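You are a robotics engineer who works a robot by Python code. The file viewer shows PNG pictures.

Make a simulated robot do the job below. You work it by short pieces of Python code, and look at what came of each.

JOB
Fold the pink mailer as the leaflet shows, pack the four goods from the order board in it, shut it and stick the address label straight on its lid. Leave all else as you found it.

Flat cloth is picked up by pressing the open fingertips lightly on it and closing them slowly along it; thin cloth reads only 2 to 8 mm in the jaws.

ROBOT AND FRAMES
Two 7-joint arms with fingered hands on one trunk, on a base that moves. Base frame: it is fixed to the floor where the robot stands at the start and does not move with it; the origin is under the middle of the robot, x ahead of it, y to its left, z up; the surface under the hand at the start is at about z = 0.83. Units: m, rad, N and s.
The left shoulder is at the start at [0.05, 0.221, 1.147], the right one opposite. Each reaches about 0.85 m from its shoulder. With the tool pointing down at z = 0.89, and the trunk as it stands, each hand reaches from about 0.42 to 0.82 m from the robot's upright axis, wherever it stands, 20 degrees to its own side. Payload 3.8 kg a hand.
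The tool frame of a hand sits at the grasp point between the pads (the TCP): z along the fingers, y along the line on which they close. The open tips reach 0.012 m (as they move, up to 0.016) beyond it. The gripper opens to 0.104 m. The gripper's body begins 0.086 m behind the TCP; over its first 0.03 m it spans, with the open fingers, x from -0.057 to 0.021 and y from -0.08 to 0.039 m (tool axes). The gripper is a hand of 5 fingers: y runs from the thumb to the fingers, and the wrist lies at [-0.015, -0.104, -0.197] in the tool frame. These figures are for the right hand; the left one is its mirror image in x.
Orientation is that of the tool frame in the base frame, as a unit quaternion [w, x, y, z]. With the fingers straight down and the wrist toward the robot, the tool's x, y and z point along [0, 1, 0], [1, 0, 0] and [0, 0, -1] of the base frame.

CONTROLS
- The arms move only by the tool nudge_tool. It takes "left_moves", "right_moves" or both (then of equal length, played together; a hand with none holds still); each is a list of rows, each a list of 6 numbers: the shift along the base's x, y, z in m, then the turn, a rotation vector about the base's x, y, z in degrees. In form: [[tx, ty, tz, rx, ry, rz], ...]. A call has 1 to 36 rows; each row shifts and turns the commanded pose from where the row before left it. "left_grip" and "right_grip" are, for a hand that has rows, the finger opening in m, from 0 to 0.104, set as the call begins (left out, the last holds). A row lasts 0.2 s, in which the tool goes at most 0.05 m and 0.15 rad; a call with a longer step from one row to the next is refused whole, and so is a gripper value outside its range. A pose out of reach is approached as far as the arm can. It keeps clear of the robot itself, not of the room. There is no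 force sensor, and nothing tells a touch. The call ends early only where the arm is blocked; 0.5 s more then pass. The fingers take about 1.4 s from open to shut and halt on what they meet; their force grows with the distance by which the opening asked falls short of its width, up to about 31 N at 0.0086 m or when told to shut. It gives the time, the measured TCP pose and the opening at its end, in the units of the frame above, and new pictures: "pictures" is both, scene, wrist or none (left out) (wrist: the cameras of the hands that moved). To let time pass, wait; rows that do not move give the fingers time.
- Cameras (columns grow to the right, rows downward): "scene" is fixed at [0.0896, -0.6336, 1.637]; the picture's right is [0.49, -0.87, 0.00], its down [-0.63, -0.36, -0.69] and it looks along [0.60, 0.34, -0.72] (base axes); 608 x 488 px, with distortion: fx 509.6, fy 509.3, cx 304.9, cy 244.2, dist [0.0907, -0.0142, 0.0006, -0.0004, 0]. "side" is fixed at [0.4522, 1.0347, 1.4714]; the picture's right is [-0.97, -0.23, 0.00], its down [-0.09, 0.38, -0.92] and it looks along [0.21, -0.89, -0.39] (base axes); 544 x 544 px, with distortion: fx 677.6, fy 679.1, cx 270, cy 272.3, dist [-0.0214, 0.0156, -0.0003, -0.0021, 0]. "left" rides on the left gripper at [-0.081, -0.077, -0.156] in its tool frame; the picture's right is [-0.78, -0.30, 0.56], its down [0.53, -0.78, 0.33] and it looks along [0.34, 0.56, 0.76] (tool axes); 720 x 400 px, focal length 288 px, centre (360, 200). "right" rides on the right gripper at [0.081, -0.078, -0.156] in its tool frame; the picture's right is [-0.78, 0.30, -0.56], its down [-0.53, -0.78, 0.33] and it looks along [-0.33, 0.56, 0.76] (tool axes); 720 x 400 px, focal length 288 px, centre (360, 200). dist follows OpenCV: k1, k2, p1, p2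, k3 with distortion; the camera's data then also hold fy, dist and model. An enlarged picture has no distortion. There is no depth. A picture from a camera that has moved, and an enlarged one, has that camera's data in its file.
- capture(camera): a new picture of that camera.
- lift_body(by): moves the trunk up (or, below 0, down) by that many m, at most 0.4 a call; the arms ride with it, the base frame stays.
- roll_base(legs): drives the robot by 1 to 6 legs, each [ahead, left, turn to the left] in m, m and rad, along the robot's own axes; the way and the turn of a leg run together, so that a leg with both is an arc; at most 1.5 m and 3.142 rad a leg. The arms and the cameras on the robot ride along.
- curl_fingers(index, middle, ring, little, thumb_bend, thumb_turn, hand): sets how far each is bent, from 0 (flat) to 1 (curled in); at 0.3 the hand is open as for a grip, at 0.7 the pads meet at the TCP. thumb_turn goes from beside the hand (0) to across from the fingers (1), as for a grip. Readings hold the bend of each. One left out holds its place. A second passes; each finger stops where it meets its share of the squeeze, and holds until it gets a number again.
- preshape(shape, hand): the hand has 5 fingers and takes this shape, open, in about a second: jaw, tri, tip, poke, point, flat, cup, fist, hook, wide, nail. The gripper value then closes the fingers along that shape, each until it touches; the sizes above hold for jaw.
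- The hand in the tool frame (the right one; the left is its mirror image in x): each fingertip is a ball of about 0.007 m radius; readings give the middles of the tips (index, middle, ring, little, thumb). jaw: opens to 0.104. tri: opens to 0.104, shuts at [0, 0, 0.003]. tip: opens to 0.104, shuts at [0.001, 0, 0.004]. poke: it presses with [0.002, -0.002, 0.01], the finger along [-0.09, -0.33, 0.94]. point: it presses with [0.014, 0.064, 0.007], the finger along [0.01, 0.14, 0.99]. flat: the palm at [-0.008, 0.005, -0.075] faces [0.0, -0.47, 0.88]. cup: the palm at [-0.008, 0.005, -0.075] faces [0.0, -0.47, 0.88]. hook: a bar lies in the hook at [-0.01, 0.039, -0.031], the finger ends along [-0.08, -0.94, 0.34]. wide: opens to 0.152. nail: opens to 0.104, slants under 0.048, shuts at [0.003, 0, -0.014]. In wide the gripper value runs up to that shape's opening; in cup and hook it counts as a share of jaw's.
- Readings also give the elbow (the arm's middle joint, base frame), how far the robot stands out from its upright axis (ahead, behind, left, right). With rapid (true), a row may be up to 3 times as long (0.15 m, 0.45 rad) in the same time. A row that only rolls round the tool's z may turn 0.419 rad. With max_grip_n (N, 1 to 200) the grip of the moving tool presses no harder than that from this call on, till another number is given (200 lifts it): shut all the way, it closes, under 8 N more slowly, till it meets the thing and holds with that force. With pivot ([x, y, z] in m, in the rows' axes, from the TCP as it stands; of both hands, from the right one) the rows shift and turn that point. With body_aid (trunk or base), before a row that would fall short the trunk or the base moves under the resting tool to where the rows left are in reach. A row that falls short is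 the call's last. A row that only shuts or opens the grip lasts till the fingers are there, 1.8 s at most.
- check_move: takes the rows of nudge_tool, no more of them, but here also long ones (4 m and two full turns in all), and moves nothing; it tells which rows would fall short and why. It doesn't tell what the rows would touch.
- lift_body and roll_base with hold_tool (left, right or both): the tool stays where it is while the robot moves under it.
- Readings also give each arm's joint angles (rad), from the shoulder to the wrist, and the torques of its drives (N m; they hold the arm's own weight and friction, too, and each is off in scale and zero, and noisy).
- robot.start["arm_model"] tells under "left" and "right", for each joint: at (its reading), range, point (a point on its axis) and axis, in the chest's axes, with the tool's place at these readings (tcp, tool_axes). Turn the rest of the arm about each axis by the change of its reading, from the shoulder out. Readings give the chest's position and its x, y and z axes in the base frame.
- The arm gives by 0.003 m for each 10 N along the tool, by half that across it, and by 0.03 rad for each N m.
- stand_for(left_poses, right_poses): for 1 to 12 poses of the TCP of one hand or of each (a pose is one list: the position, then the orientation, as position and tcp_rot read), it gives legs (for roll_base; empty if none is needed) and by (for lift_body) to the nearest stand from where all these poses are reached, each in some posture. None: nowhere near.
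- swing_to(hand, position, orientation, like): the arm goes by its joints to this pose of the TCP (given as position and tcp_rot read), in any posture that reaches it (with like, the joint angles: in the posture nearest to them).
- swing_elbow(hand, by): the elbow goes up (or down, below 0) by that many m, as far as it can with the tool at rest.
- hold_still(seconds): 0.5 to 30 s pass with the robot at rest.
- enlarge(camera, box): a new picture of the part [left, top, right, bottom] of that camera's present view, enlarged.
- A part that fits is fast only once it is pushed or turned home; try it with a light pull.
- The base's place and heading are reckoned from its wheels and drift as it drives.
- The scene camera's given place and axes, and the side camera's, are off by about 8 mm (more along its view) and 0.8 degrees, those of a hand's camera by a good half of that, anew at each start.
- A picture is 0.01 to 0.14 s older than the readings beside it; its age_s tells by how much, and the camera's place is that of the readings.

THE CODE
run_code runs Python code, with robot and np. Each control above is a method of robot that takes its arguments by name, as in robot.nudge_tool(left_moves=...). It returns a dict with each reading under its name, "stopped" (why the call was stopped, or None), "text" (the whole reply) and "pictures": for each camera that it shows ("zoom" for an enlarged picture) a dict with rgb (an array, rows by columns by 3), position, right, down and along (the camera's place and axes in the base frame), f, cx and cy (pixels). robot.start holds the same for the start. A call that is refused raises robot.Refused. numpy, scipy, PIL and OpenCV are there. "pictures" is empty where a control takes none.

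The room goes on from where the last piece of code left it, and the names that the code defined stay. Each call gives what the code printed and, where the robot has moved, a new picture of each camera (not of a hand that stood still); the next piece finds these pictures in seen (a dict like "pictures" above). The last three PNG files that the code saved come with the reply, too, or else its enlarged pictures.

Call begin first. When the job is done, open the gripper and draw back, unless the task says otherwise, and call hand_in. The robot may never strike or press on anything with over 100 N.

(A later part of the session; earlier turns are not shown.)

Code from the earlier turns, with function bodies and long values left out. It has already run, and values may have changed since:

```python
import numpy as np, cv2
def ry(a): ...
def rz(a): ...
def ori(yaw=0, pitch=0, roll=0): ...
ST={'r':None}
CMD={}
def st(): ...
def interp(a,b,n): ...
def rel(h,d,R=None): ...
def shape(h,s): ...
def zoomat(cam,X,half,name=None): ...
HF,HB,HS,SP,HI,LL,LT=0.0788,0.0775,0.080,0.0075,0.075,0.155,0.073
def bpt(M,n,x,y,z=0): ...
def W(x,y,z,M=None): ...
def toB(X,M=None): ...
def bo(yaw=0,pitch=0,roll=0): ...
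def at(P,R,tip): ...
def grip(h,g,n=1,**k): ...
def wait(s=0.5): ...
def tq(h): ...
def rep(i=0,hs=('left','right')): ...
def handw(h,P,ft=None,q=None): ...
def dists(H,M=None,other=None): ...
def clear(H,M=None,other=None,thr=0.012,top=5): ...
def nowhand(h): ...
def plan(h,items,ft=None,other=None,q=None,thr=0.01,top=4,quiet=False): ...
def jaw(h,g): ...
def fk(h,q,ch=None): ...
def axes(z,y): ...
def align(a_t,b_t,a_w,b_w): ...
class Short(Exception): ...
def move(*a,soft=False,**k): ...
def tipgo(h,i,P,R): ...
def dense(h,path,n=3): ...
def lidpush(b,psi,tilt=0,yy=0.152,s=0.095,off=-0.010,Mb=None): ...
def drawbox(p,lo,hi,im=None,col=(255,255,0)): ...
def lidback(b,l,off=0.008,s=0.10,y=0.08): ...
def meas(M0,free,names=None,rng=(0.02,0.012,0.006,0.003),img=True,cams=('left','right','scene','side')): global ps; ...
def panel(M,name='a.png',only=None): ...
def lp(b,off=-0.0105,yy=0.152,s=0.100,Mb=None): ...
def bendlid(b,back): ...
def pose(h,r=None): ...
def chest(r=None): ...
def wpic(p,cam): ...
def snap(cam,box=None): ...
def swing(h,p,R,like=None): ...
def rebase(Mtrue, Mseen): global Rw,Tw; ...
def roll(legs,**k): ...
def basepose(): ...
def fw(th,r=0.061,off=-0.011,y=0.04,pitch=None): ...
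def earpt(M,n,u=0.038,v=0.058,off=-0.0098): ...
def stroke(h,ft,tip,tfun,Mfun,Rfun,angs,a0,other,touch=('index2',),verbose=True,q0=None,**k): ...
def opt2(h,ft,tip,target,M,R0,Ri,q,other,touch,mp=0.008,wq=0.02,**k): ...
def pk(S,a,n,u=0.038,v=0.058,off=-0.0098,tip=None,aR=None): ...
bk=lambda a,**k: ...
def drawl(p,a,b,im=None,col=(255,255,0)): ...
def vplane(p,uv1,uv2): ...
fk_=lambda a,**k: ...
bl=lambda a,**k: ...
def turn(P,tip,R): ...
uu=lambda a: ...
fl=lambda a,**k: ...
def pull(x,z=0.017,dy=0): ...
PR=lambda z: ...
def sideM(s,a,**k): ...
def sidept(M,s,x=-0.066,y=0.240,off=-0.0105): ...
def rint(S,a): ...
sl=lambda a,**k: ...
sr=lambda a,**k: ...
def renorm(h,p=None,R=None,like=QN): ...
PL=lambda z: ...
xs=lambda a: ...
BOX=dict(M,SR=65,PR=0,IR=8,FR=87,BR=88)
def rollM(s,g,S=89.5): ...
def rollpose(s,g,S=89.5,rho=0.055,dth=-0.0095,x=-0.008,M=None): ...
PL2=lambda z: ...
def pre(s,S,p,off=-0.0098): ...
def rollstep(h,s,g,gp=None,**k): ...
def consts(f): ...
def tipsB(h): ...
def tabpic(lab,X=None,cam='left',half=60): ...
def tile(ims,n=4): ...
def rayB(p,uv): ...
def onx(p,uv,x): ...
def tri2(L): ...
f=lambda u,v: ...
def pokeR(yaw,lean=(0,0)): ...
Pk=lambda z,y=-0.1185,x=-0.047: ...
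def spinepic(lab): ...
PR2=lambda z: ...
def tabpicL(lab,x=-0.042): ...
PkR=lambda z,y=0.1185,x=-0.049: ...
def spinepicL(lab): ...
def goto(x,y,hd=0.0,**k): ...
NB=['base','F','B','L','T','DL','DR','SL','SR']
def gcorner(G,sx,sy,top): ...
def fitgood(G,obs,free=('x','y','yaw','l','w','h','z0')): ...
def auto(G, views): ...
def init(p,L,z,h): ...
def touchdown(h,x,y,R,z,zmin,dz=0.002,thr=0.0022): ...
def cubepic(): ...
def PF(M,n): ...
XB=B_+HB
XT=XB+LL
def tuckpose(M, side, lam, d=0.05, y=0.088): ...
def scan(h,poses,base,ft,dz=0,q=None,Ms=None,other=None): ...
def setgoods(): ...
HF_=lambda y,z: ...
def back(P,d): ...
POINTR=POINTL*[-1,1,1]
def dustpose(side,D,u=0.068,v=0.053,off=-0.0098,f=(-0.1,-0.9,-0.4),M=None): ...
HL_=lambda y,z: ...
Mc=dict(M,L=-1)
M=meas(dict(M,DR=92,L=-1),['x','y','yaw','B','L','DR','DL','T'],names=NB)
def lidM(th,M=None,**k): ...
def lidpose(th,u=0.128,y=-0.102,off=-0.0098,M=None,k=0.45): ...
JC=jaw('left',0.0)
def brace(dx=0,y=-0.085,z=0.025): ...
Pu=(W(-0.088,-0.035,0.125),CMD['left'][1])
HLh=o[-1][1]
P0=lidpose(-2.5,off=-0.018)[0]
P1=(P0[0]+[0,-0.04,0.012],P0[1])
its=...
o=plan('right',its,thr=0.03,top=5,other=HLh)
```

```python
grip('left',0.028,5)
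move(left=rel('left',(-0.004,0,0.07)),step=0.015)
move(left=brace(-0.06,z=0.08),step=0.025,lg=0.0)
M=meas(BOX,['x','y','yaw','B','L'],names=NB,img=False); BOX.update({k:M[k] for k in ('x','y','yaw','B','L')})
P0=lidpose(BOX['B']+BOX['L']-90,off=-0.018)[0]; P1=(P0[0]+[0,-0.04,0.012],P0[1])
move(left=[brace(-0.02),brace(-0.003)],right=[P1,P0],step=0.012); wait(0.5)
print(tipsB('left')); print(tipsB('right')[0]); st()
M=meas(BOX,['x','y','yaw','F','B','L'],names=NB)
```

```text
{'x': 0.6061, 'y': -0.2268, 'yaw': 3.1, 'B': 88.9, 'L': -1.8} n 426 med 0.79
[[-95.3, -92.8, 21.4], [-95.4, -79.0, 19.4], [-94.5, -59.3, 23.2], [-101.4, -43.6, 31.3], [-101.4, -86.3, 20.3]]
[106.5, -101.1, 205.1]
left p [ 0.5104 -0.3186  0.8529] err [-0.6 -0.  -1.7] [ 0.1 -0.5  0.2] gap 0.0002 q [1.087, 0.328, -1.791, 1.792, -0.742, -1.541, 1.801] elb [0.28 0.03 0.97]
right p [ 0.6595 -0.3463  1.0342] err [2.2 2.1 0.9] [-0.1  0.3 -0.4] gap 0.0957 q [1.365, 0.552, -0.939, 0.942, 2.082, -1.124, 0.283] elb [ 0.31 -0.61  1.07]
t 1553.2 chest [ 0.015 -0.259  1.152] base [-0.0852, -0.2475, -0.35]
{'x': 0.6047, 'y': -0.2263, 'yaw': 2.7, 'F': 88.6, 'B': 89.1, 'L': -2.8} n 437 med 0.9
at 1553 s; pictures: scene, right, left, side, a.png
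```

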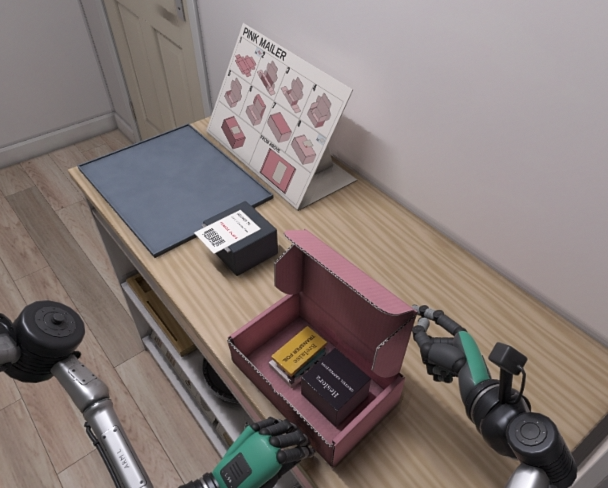

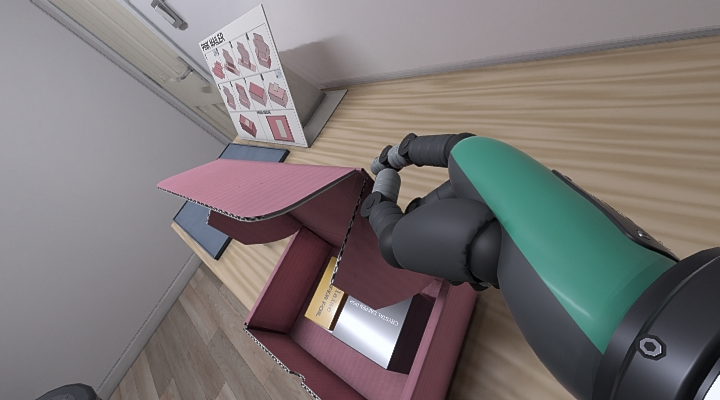

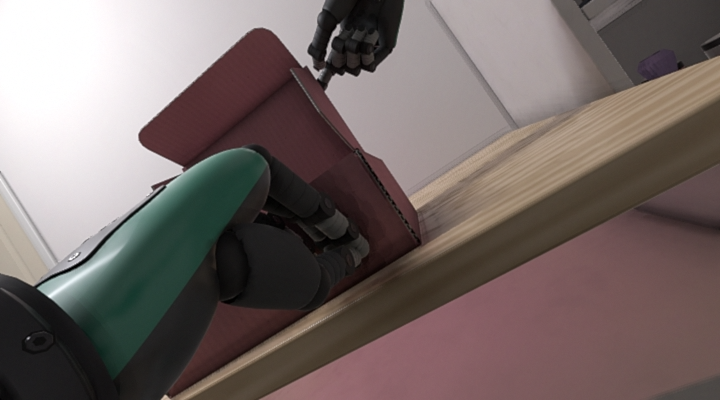

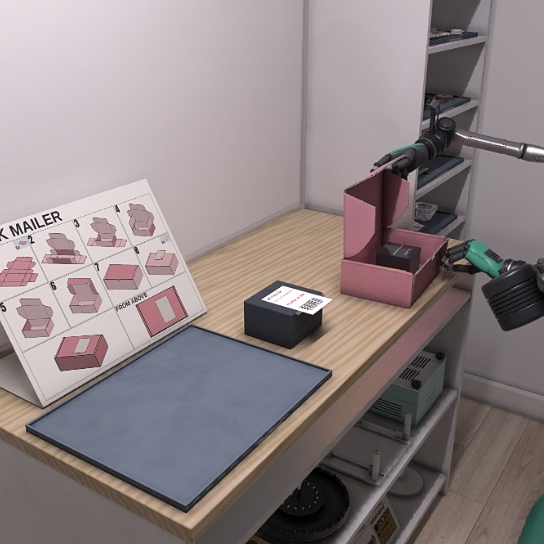

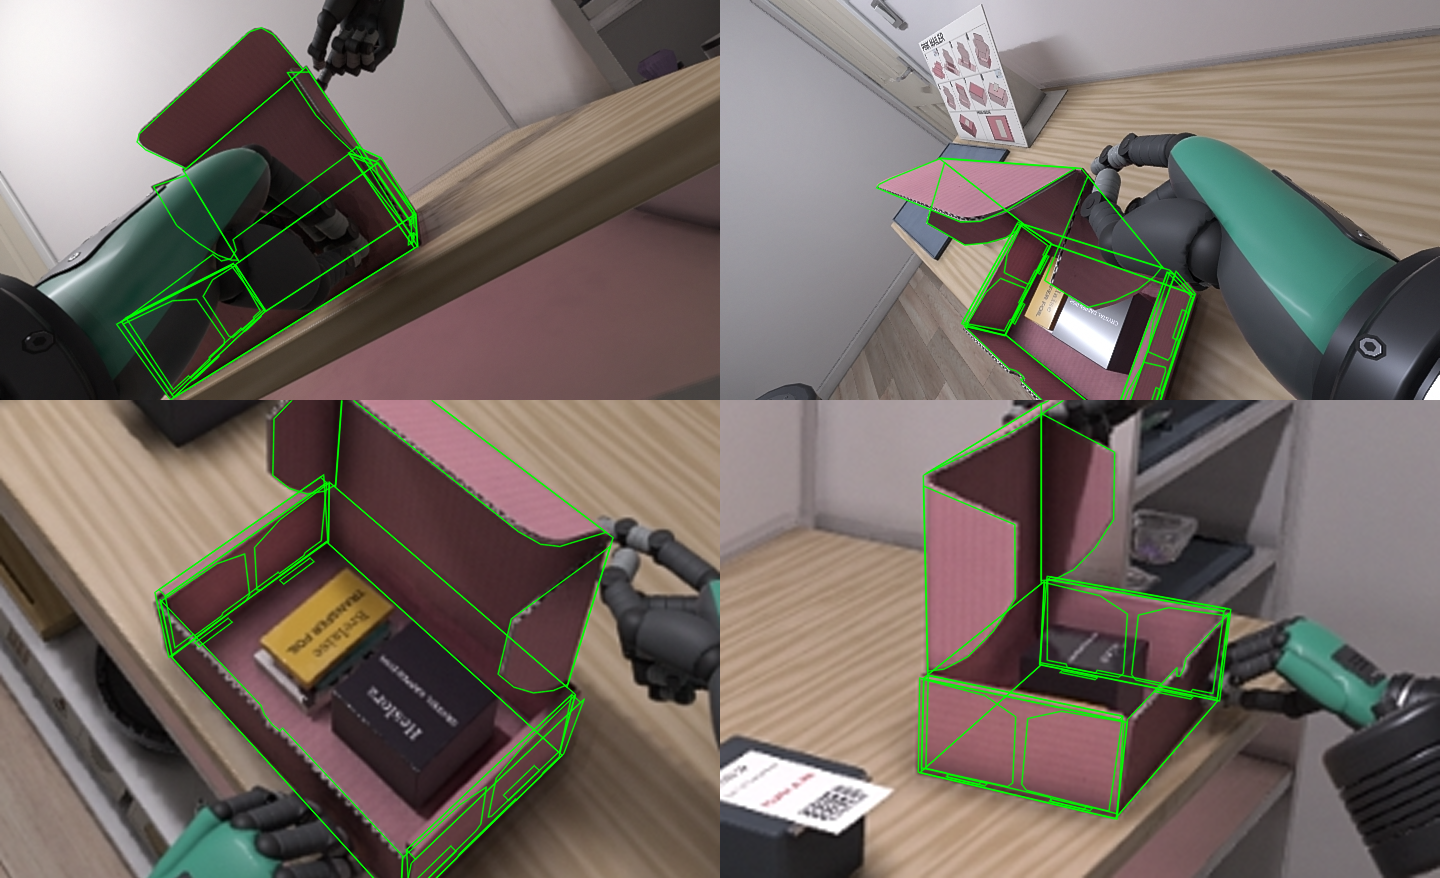

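```python
t0={h:tq(h) for h in ('left','right')}
move(right=[lidpose(t,u=0.128-0.0002*t)[0] for t in (0,8,16,24,32)],step=0.006); rep(0,('right','left'))
M=meas(lidM(26,B=91),['x','y','yaw','ty','B','L'] if 'ty' in BOX else ['x','y','yaw','B','L'],names=NB)
p=zoomat('side',W(0.03,0,0.09),70,'b.png'); p=zoomat('right',W(0.04,-0.11,0.08),150,'c.png')
```

```text
right err [-0.4  1.  -0.2] tip [  23.5 -100.4  186.5] F [-3.4 -3.4 -1.9]
left err [-2.   0.2 -1. ] tip [-96.6 -92.5  22.1] F [-0.6  0.   0.4]
{'x': 0.6042, 'y': -0.227, 'yaw': 2.3, 'B': 93.7, 'L': 20.8} n 311 med 0.64
at 1557 s; pictures: scene, right, side, a.png, b.png, c.png
```

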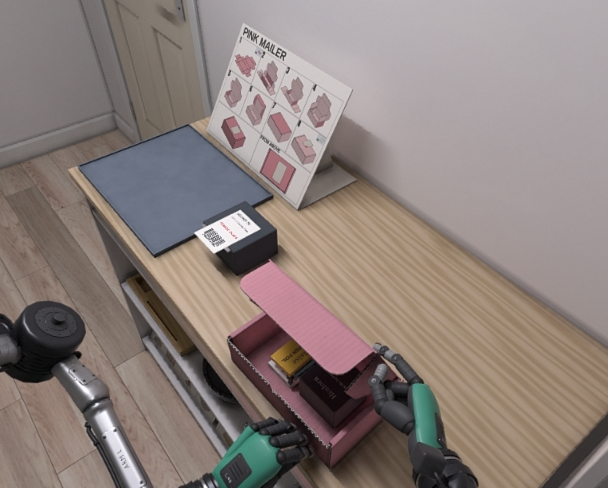

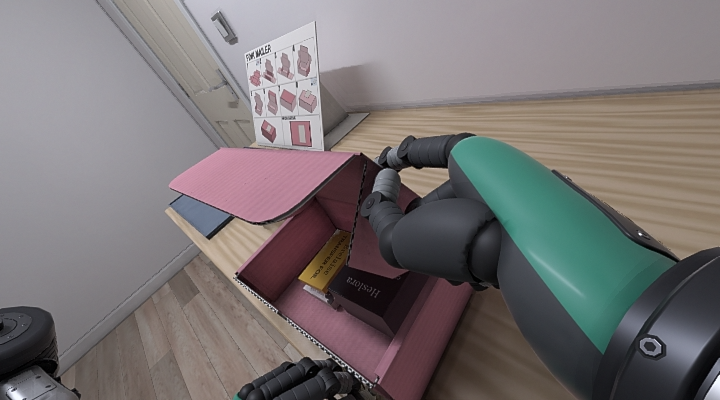

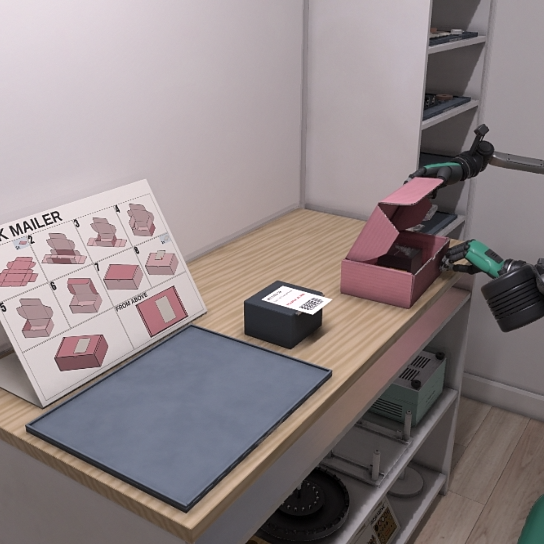

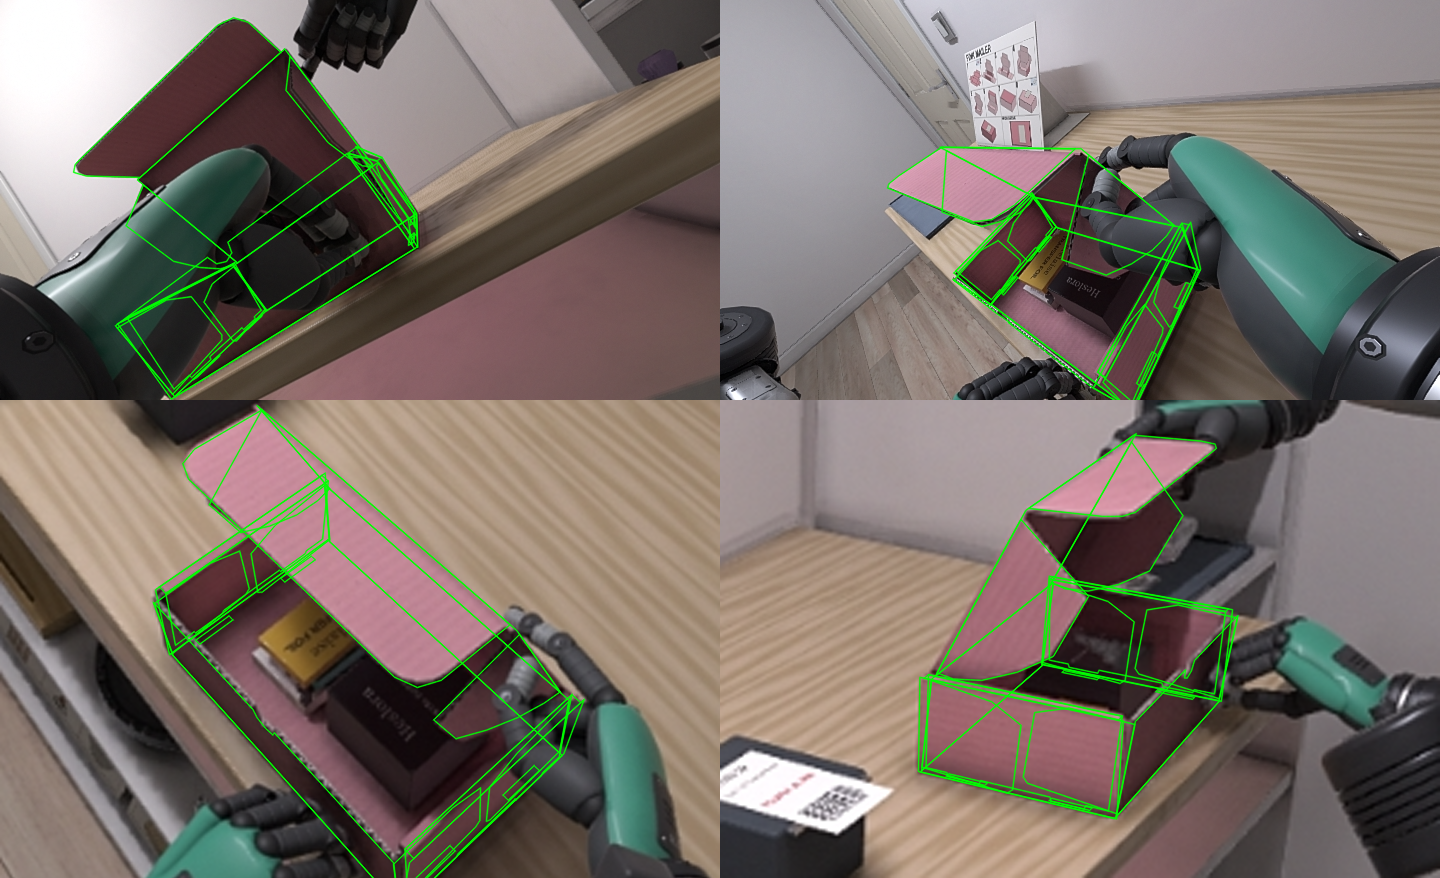

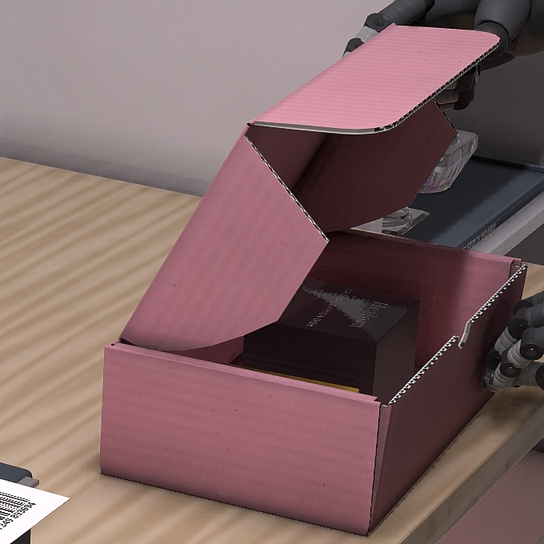

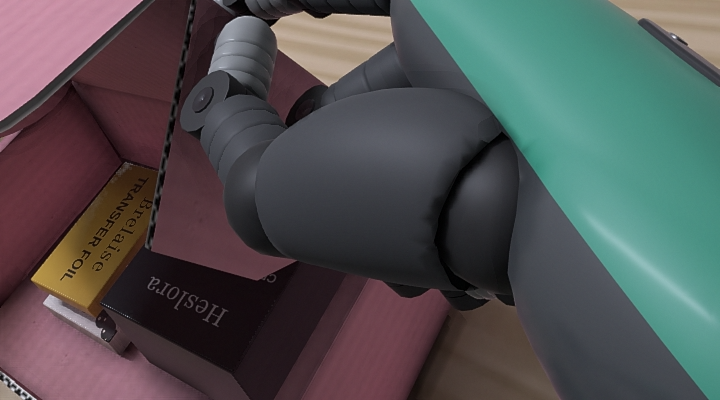

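```python
move(right=[lidpose(t,u=0.128-0.0002*t)[0] for t in (40,48)],step=0.006); rep(0,('right',))
M=meas(lidM(42,M),['x','y','yaw','B','L'],names=NB,img=False)
move(right=[lidpose(t,u=0.128-0.0002*t)[0] for t in (54,60)],step=0.006); rep(0,('right',))
M=meas(lidM(55,M),['x','y','yaw','B','L','T'],names=NB)
print(clear(nowhand('left'),M,None,0.06,6),dists(nowhand('left'),M)['T'].min())
p=zoomat('side',W(0.0,0,0.09),70,'b.png'); p=zoomat('scene',W(0.0,-0.08,0.08),80,'c.png')
```

```text
right err [ 0.1  2.2 -1.8] tip [  -1.  -100.3  162.4] F [-3.6 -5.8 -2.1]
{'x': 0.6048, 'y': -0.226, 'yaw': 2.8, 'B': 93.2, 'L': 39.3} n 254 med 0.7
right err [ 2.5  1.1 -0.9] tip [ -10.4 -101.   143. ] F [-4.1 -6.1 -2.6]
{'x': 0.6032, 'y': -0.2257, 'yaw': 2.2, 'B': 91.8, 'L': 52.8, 'T': 61.6} n 208 med 0.7
F/ring2:1 F/index2:2 F/middle2:2 F/thumb2:7 F/little2:8 table/thumb2:10 0.03633113481163448
at 1561 s; pictures: scene, right, side, a.png, b.png, c.png
```

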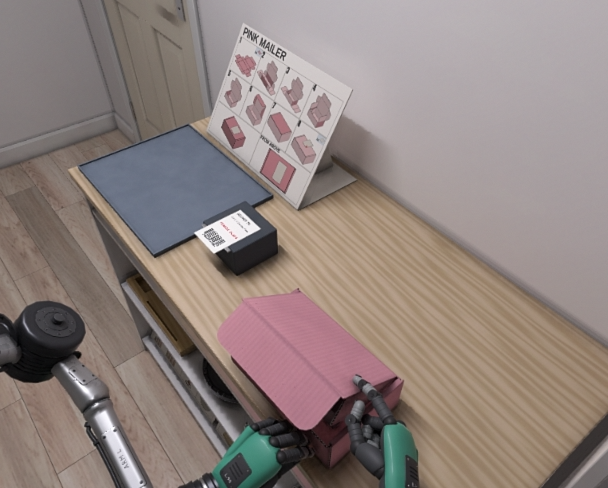

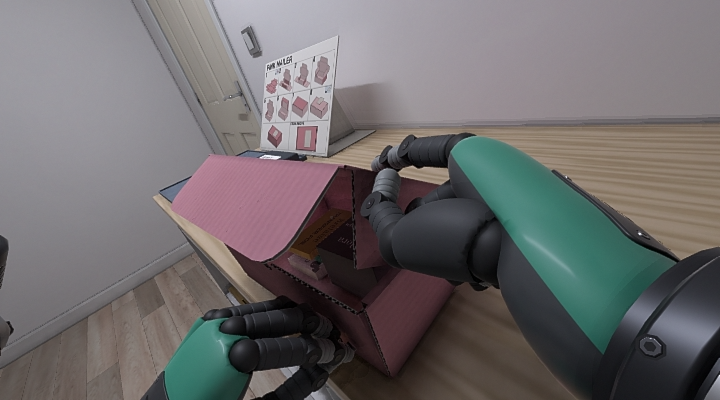

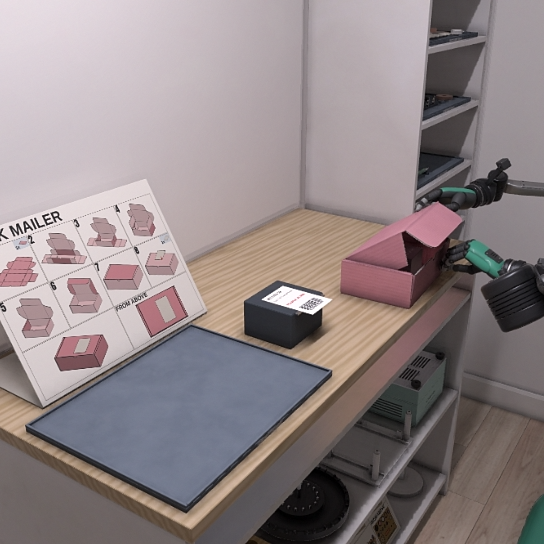

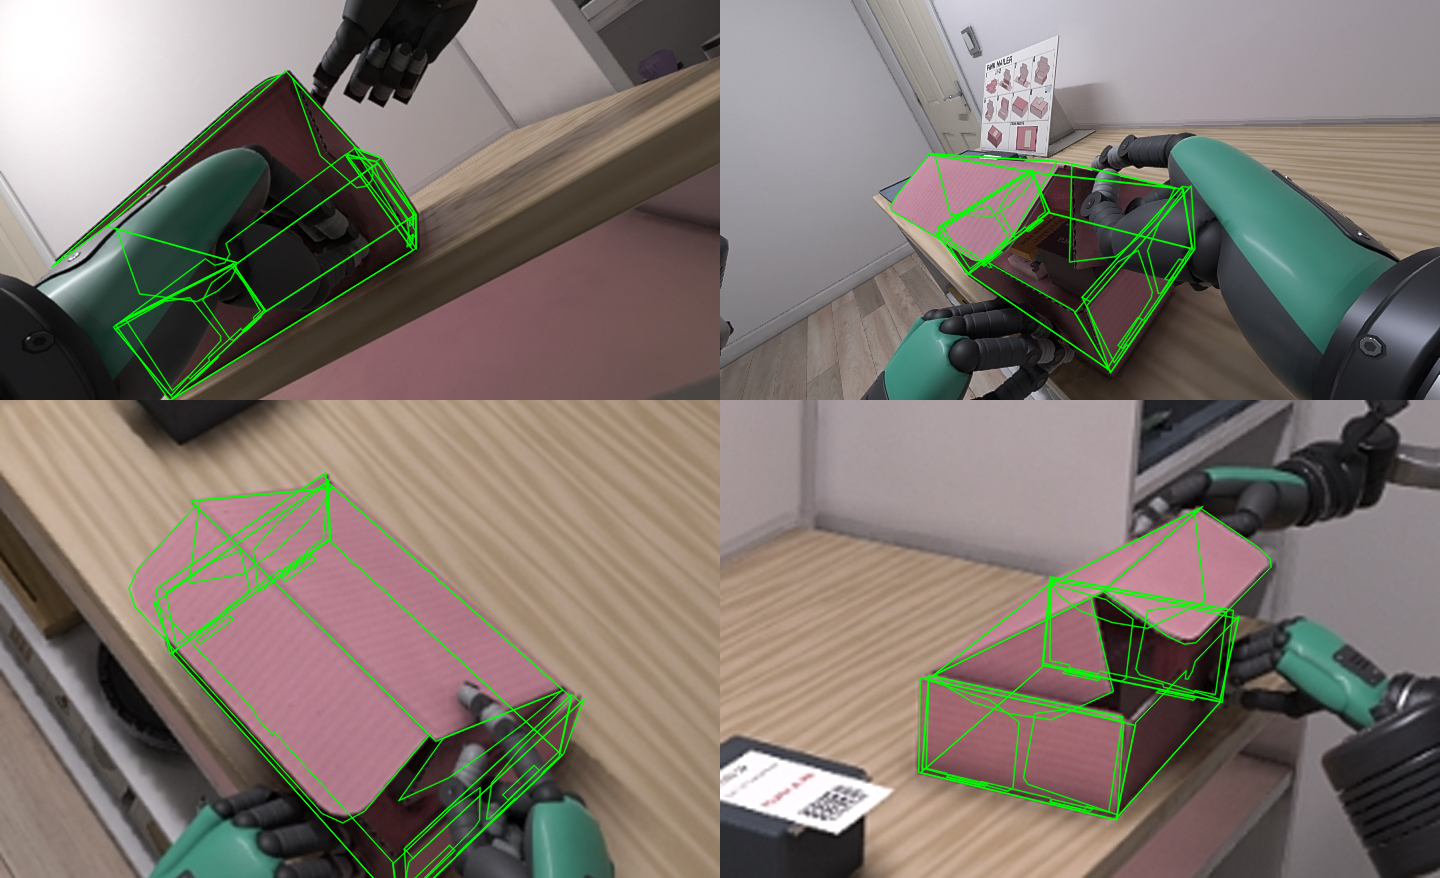

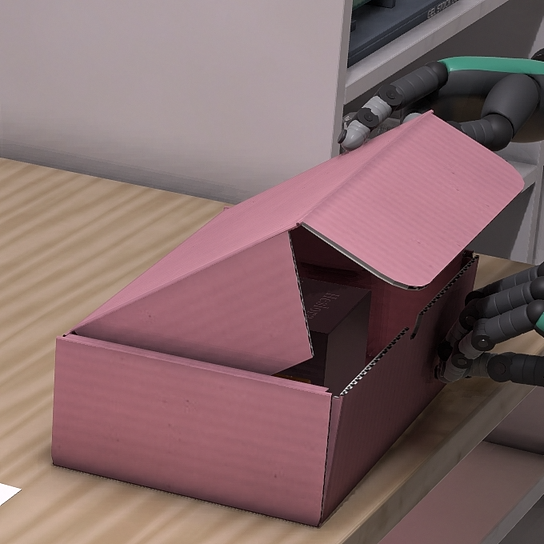

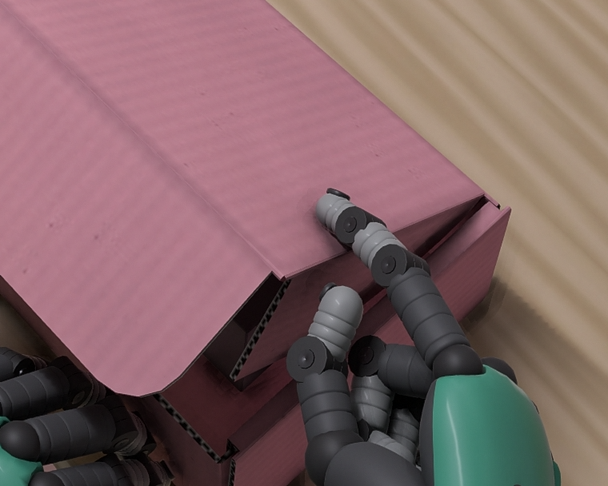

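```python
wait(15)
move(right=[lidpose(t,u=0.12)[0] for t in (52,44,36,30)],step=0.008)
move(right=rel('right',(0.0,-0.05,0.02)),left=brace(-0.06,z=0.06),step=0.015); wait(1)
move(left=((0.47,-0.22,1.02),ori(-5,25)),right=((0.60,-0.47,1.0),ori(75,25)),step=0.03)
shape('right','hook'); shape('left','jaw'); grip('left',0.055,4); wait(1.5)
print(ST['r']['right_fingertips'],ST['r']['right_finger_gap'])
M=meas(lidM(40,M,B=90),['x','y','yaw','F','B','L','T'],names=NB)
p=zoomat('scene',pose('right')[0],70,'b.png')
```

```text
[[0.0076, 0.0325, -0.0159], [-0.0108, 0.0374, -0.0102], [-0.0272, 0.0314, -0.0161], [-0.0474, 0.0206, -0.0291], [0.0488, 0.0487, -0.0416]] 0.0401
{'x': 0.6034, 'y': -0.2261, 'yaw': 2.3, 'F': 78.4, 'B': 90.7, 'L': 41.7, 'T': 60.8} n 315 med 0.76
at 1590 s; pictures: scene, right, left, side, a.png, b.png
```

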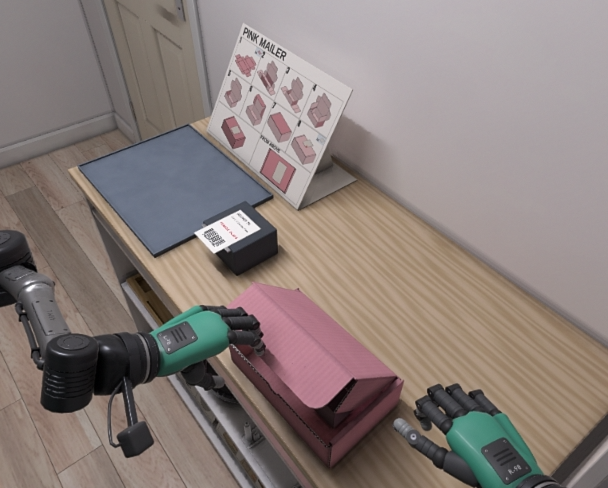

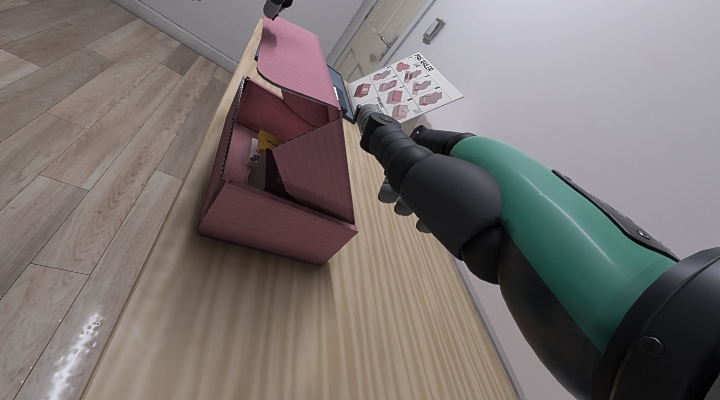

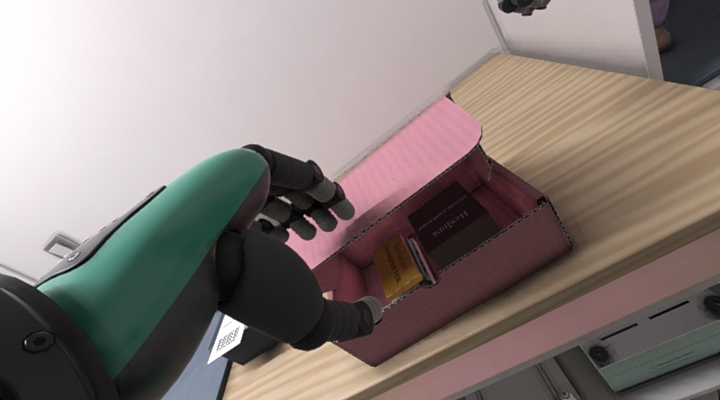

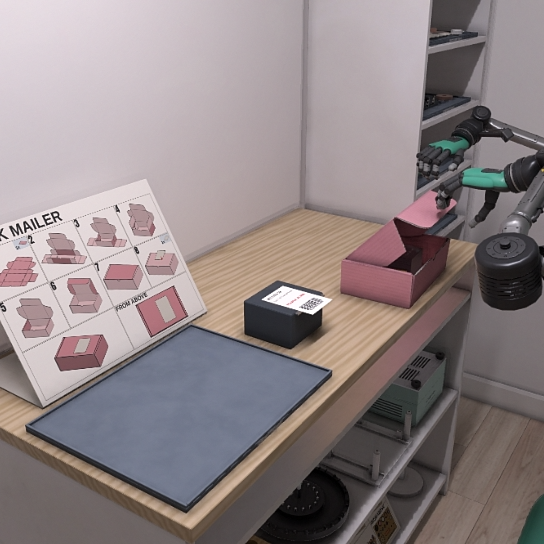

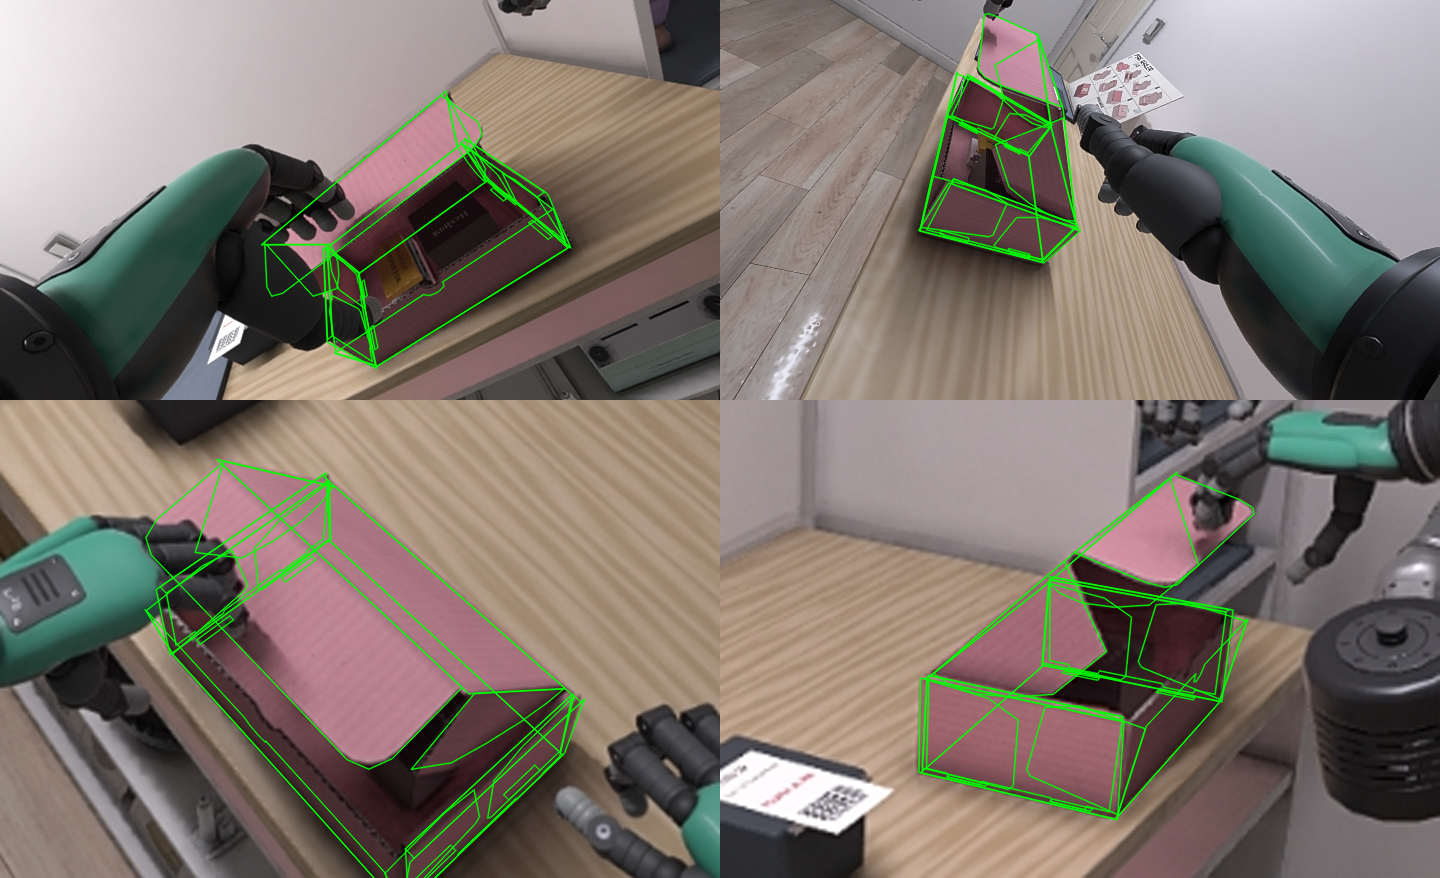

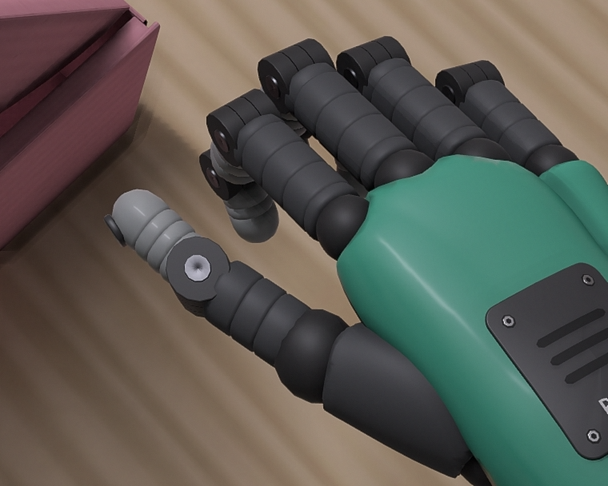

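```python
BOX.update(x=0.6036,y=-0.2261,yaw=2.4,F=85,B=90.5,L=41.9,T=61); setgoods()
HOOK=np.array(ST['r']['right_fingertips'])
def hookpose(dx=0.0,y=-0.08,z=0.058,p=38,rot=12,yaw=0):
    R=rz(BOX['yaw']+yaw)@axes((0,np.cos(np.radians(p)),-np.sin(np.radians(p))),(1,0,0))@rz(-rot)
    return at(W(0.0785+0.0013+0.007+dx,y,z),R,HOOK[0])
P=hookpose(); print((np.array([toB(P[0]+P[1]@t) for t in HOOK])*1000).round(0))
def corner(th,T,B=90,y=-0.092,d=0.05,u=0.135,gap=0.002,M=None):
    Mq=dict(M or BOX,B=B,L=th+90-B,T=T)
    a=bpt(Mq,'T',XT+d,y,-0.0105); b=bpt(Mq,'L',XB+u,y,-0.0098-gap); v=(b-a)@rz(Mq['yaw']); sep=np.linalg.norm(v)
    pit=np.degrees(np.arctan2(v[2],v[0])); R=ori(Mq['yaw'],pit)
    return at(a,R,(0,-sep/2,0.003)),sep-0.0147,Mq,pit
ch0=chest(); bx,by=basepose()[0]
for base in ((0.0,-0.26),(0.05,-0.26),(0.09,-0.26),(0.09,-0.30)):
    print(base,'R',scan('right',[hookpose(0.02,y=-0.15,z=0.10),hookpose(0.015),hookpose()],base,HOOK))
    print('   L',scan('left',[corner(*a)[0] for a in ((42,61),(50,80),(57,98),(64,98),(70,96))]+[at(bpt(lidM(90),'L',XB+0.135,-0.092,-0.0098),bo(0,10),(0,0.032,0.004))],base,jaw('left',0.05)))
for a in ((42,61),(50,80),(57,98),(64,98),(70,96)): 
    P,g,Mq,pit=corner(*a); print(a,round(g,4),round(pit),toB(bpt(Mq,'T',XT+LT,0,-0.0026)).round(4),clear(handw('left',P,jaw('left',g)),Mq,handw('right',hookpose(),HOOK),0.02,6))
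print(clear(handw('right',hookpose(),HOOK),BOX,None,0.025,10))
```

```text
[[  87.  -80.   58.]
 [  95.  -86.   41.]
 [  93. -101.   31.]
 [  87. -125.   22.]
 [  94.  -73.  108.]]
(0.0, -0.26) R  e0 j5:0.92 | e0 j2:0.88 [table/little2:17] | e0 j2:0.94 [table/little2:17] |
   L  e0 j6:0.38 | e0 j6:0.42 | e0 j6:0.37 | e0 j6:0.32 | e0 j6:0.29 | e0 j6:0.41 |
(0.05, -0.26) R  e0 j5:0.94 | e0 j2:1.07 [table/little2:17] | e0 j4:1.07 [table/little2:17] |
   L  e0 j6:0.28 | e0 j6:0.29 | e0 j6:0.23 | e0 j6:0.17 | e0 j6:0.13 | e0 j6:0.30 |
(0.09, -0.26) R  e0 j4:0.94 | e0 j4:0.95 [table/little2:17] | e0 j4:0.88 [table/little2:17] |
   L  e0 j6:0.20 | e0 j6:0.20 | e0 j6:0.11 | e0 j6:0.05 | e0 j6:0.03 | e0 j6:0.13 |
(0.09, -0.3) R  e0 j4:0.92 | e0 j4:0.95 [table/little2:17] | e0 j4:0.88 [table/little2:17] |
   L  e0 j6:0.20 | e0 j6:0.20 | e0 j6:0.13 | e0 j6:0.07 | e0 j6:0.03 | e0 j6:0.20 |
(42, 61) 0.0588 -5 [-0.0969  0.      0.1788] T/thumb2:1 L/middle2:1 L/index2:2 L/ring2:5 T/index2:15 T/middle2:16
(50, 80) 0.0562 17 [-0.0978 -0.      0.1322] T/thumb2:1 L/middle2:1 L/index2:2 L/ring2:4 L/little2:12 T/index2:13
(57, 98) 0.0523 37 [-0.0847  0.      0.0969] T/thumb2:1 L/middle2:2 L/index2:2 L/ring2:4 L/little2:9 T/little2:11
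(64, 98) 0.0523 44 [-0.0858  0.      0.0768] T/thumb2:1 L/middle2:2 L/index2:2 L/ring2:4 L/little2:9 T/little2:11
(70, 96) 0.0528 48 [-0.0873 -0.      0.0603] F/thumb2:-2 T/thumb2:1 L/middle2:1 L/index2:1 L/ring2:4 L/little2:9
DR/thumb0:-14 L/thumb1:-13 SR/little2:-1 B/index2:-1 B/little2:-1 BR/little2:0 IR/little2:4 B/ring2:5 PR/thumb0:7 B/middle2:8
at 1590 s; pictures: none, as the robot has not moved
```

```python
hk=lambda dx=0.0,y=-0.086,z=0.062: hookpose(dx,y,z,p=26,rot=12)
way=[(hk(0.0,-0.19,0.13)[0]+[-0.02,0,0],hk()[1]),hk(0.018,-0.15,0.085),hk(0.018,-0.086,0.064),hk(0.002)]
o=plan('right',[(str(i),P,BOX) for i,P in enumerate(way)],thr=0.03,top=7)
P,g,Mq,pit=corner(42.4,61,B=90.5)
Pa=(P[0]+[-0.005,0,0.03],P[1])
o=plan('left',[(str(i),Q,BOX) for i,Q in enumerate([rel('left',(0,0,0.05))]+interp(rel('left',(0,0,0.05)),Pa,3))],thr=0.03,top=4,other=o[-1][1])
move(left=[rel('left',(0,0,0.05)),Pa],step=0.02,lg=g)
move(right=way[:3],step=0.02); wait(0.5)
print(tipsB('right')); print(tipsB('left'))
M=meas(BOX,['x','y','yaw','B','L','T'],names=NB)
```

```text
0 e0 j5:0.64 elb [ 0.23 -0.67  1.01] 
1 e0 j5:0.65 elb [ 0.27 -0.61  0.99] SR/index2:24 PR/index2:27
2 e0 j5:0.69 elb [ 0.28 -0.58  0.98] L/thumb1:3 DR/thumb1:4 PR/thumb0:7 SR/thumb0:8 IR/thumb0:12 BR/thumb0:15 table/little2:15
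3 e0 j5:0.69 elb [ 0.26 -0.6   0.98] L/thumb1:-7 DR/thumb1:-7 B/little2:1 B/index2:1 SR/little2:1 BR/little2:2 PR/thumb0:5
0 e0 j4:0.15 elb [0.3  0.11 1.08] 
1 e0 j6:0.19 elb [0.32 0.07 1.08] 
2 e0 j6:0.18 elb [0.34 0.02 1.1 ] T/middle2:26 T/index2:26 L/middle2:27 L/index2:28
3 e0 j6:0.19 elb [ 0.35 -0.04  1.11] L/middle2:17 L/index2:17 T/middle2:17 T/index2:17
[[108.1, -85.0, 62.0], [116.6, -87.4, 44.2], [114.1, -100.4, 31.4], [107.6, -121.8, 17.5], [114.5, -89.1, 112.8]]
[[-12.6, -97.5, 215.2], [-12.1, -80.3, 215.5], [-10.7, -63.5, 219.4], [-7.8, -49.2, 230.5], [-85.3, -91.0, 220.3]]
{'x': 0.604, 'y': -0.2259, 'yaw': 2.4, 'B': 90.9, 'L': 41.5, 'T': 60.4} n 199 med 0.5
at 1597 s; pictures: scene, right, left, side, a.png
```

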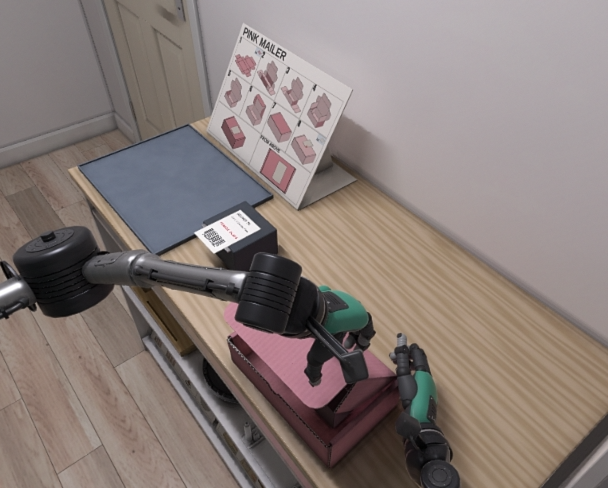

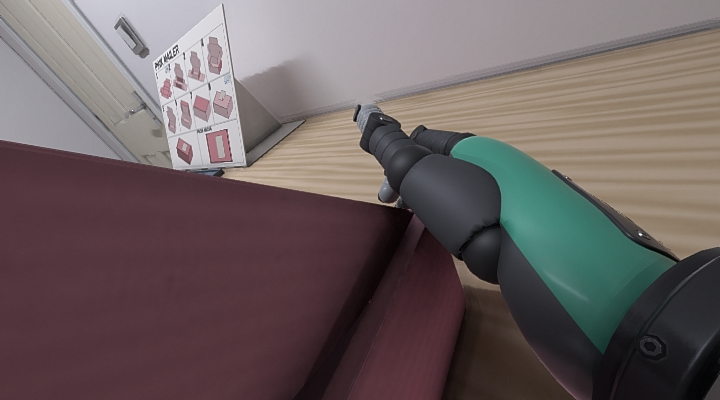

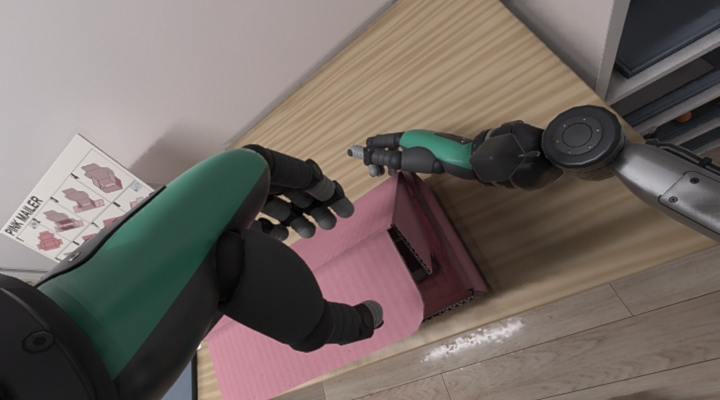

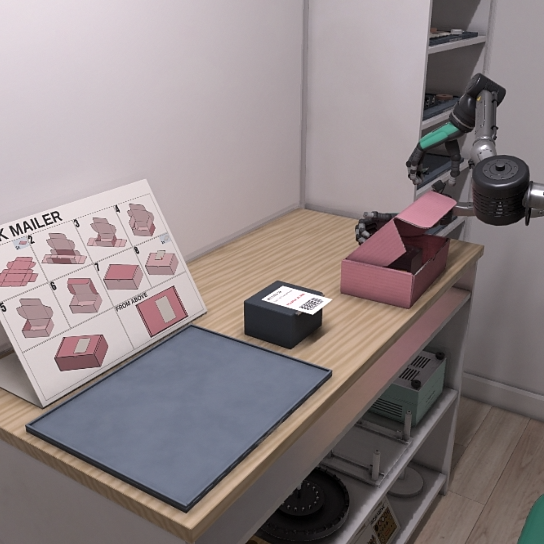

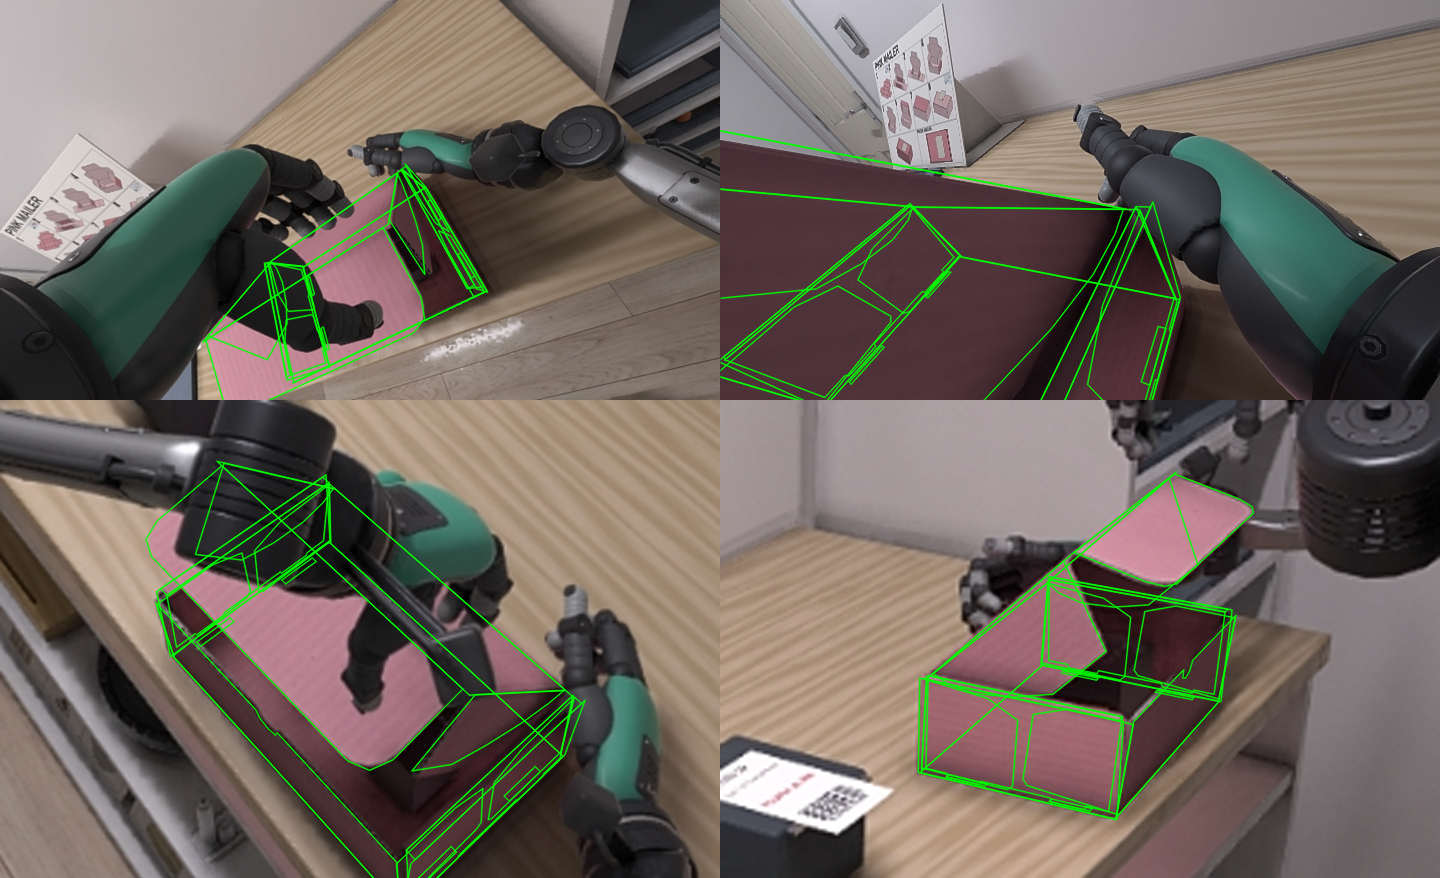

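```python
BOX.update(x=0.604,y=-0.2259,yaw=2.4)
move(right=hk(-0.002),step=0.005); wait(0.5); print(tipsB('right'))
print(clear(nowhand('right'),BOX,nowhand('left'),0.04,12))
t0={h:tq(h) for h in ('left','right')}
move(left=corner(42.4,60,B=90.5)[0],step=0.008)
def cstep(th,T,**k):
    P,g,Mq,pit=corner(th,T,**k); move(left=P,step=0.005,ang=0.05,**({'lg':round(g,4)} if abs(g-cstep.g)>0.0035 else {}))
    if abs(g-cstep.g)>0.0035: cstep.g=g
    return Mq
cstep.g=0.0588
cstep(46,72); Mq=cstep(50,82); rep(4,('left',)); print(tipsB('right'))
M=meas(Mq,['x','y','yaw','B','L','T'],names=NB)
```

```text
[[86.9, -86.9, 60.1], [95.4, -89.4, 42.3], [92.9, -102.3, 29.4], [86.4, -123.8, 15.5], [93.6, -90.9, 112.0]]
L/thumb1:-8 DR/thumb1:-8 B/little2:-1 SR/little2:-1 B/index2:-1 BR/little2:-0 IR/little2:4 B/ring2:5 PR/thumb0:5 SR/thumb0:6 B/middle2:8 SR/index0:10
left err [-0.8  1.2  0.3] tip [-86.8 -90.2 150.8] F [ 4.7 -0.2 -2.7]
[[85.7, -86.6, 59.0], [94.3, -89.1, 41.2], [91.8, -102.1, 28.3], [85.3, -123.5, 14.5], [93.2, -89.2, 110.1]]
{'x': 0.6034, 'y': -0.224, 'yaw': 2.7, 'B': 93.0, 'L': 49.0, 'T': 79.9} n 110 med 0.26
at 1604 s; pictures: scene, right, left, side, a.png
```

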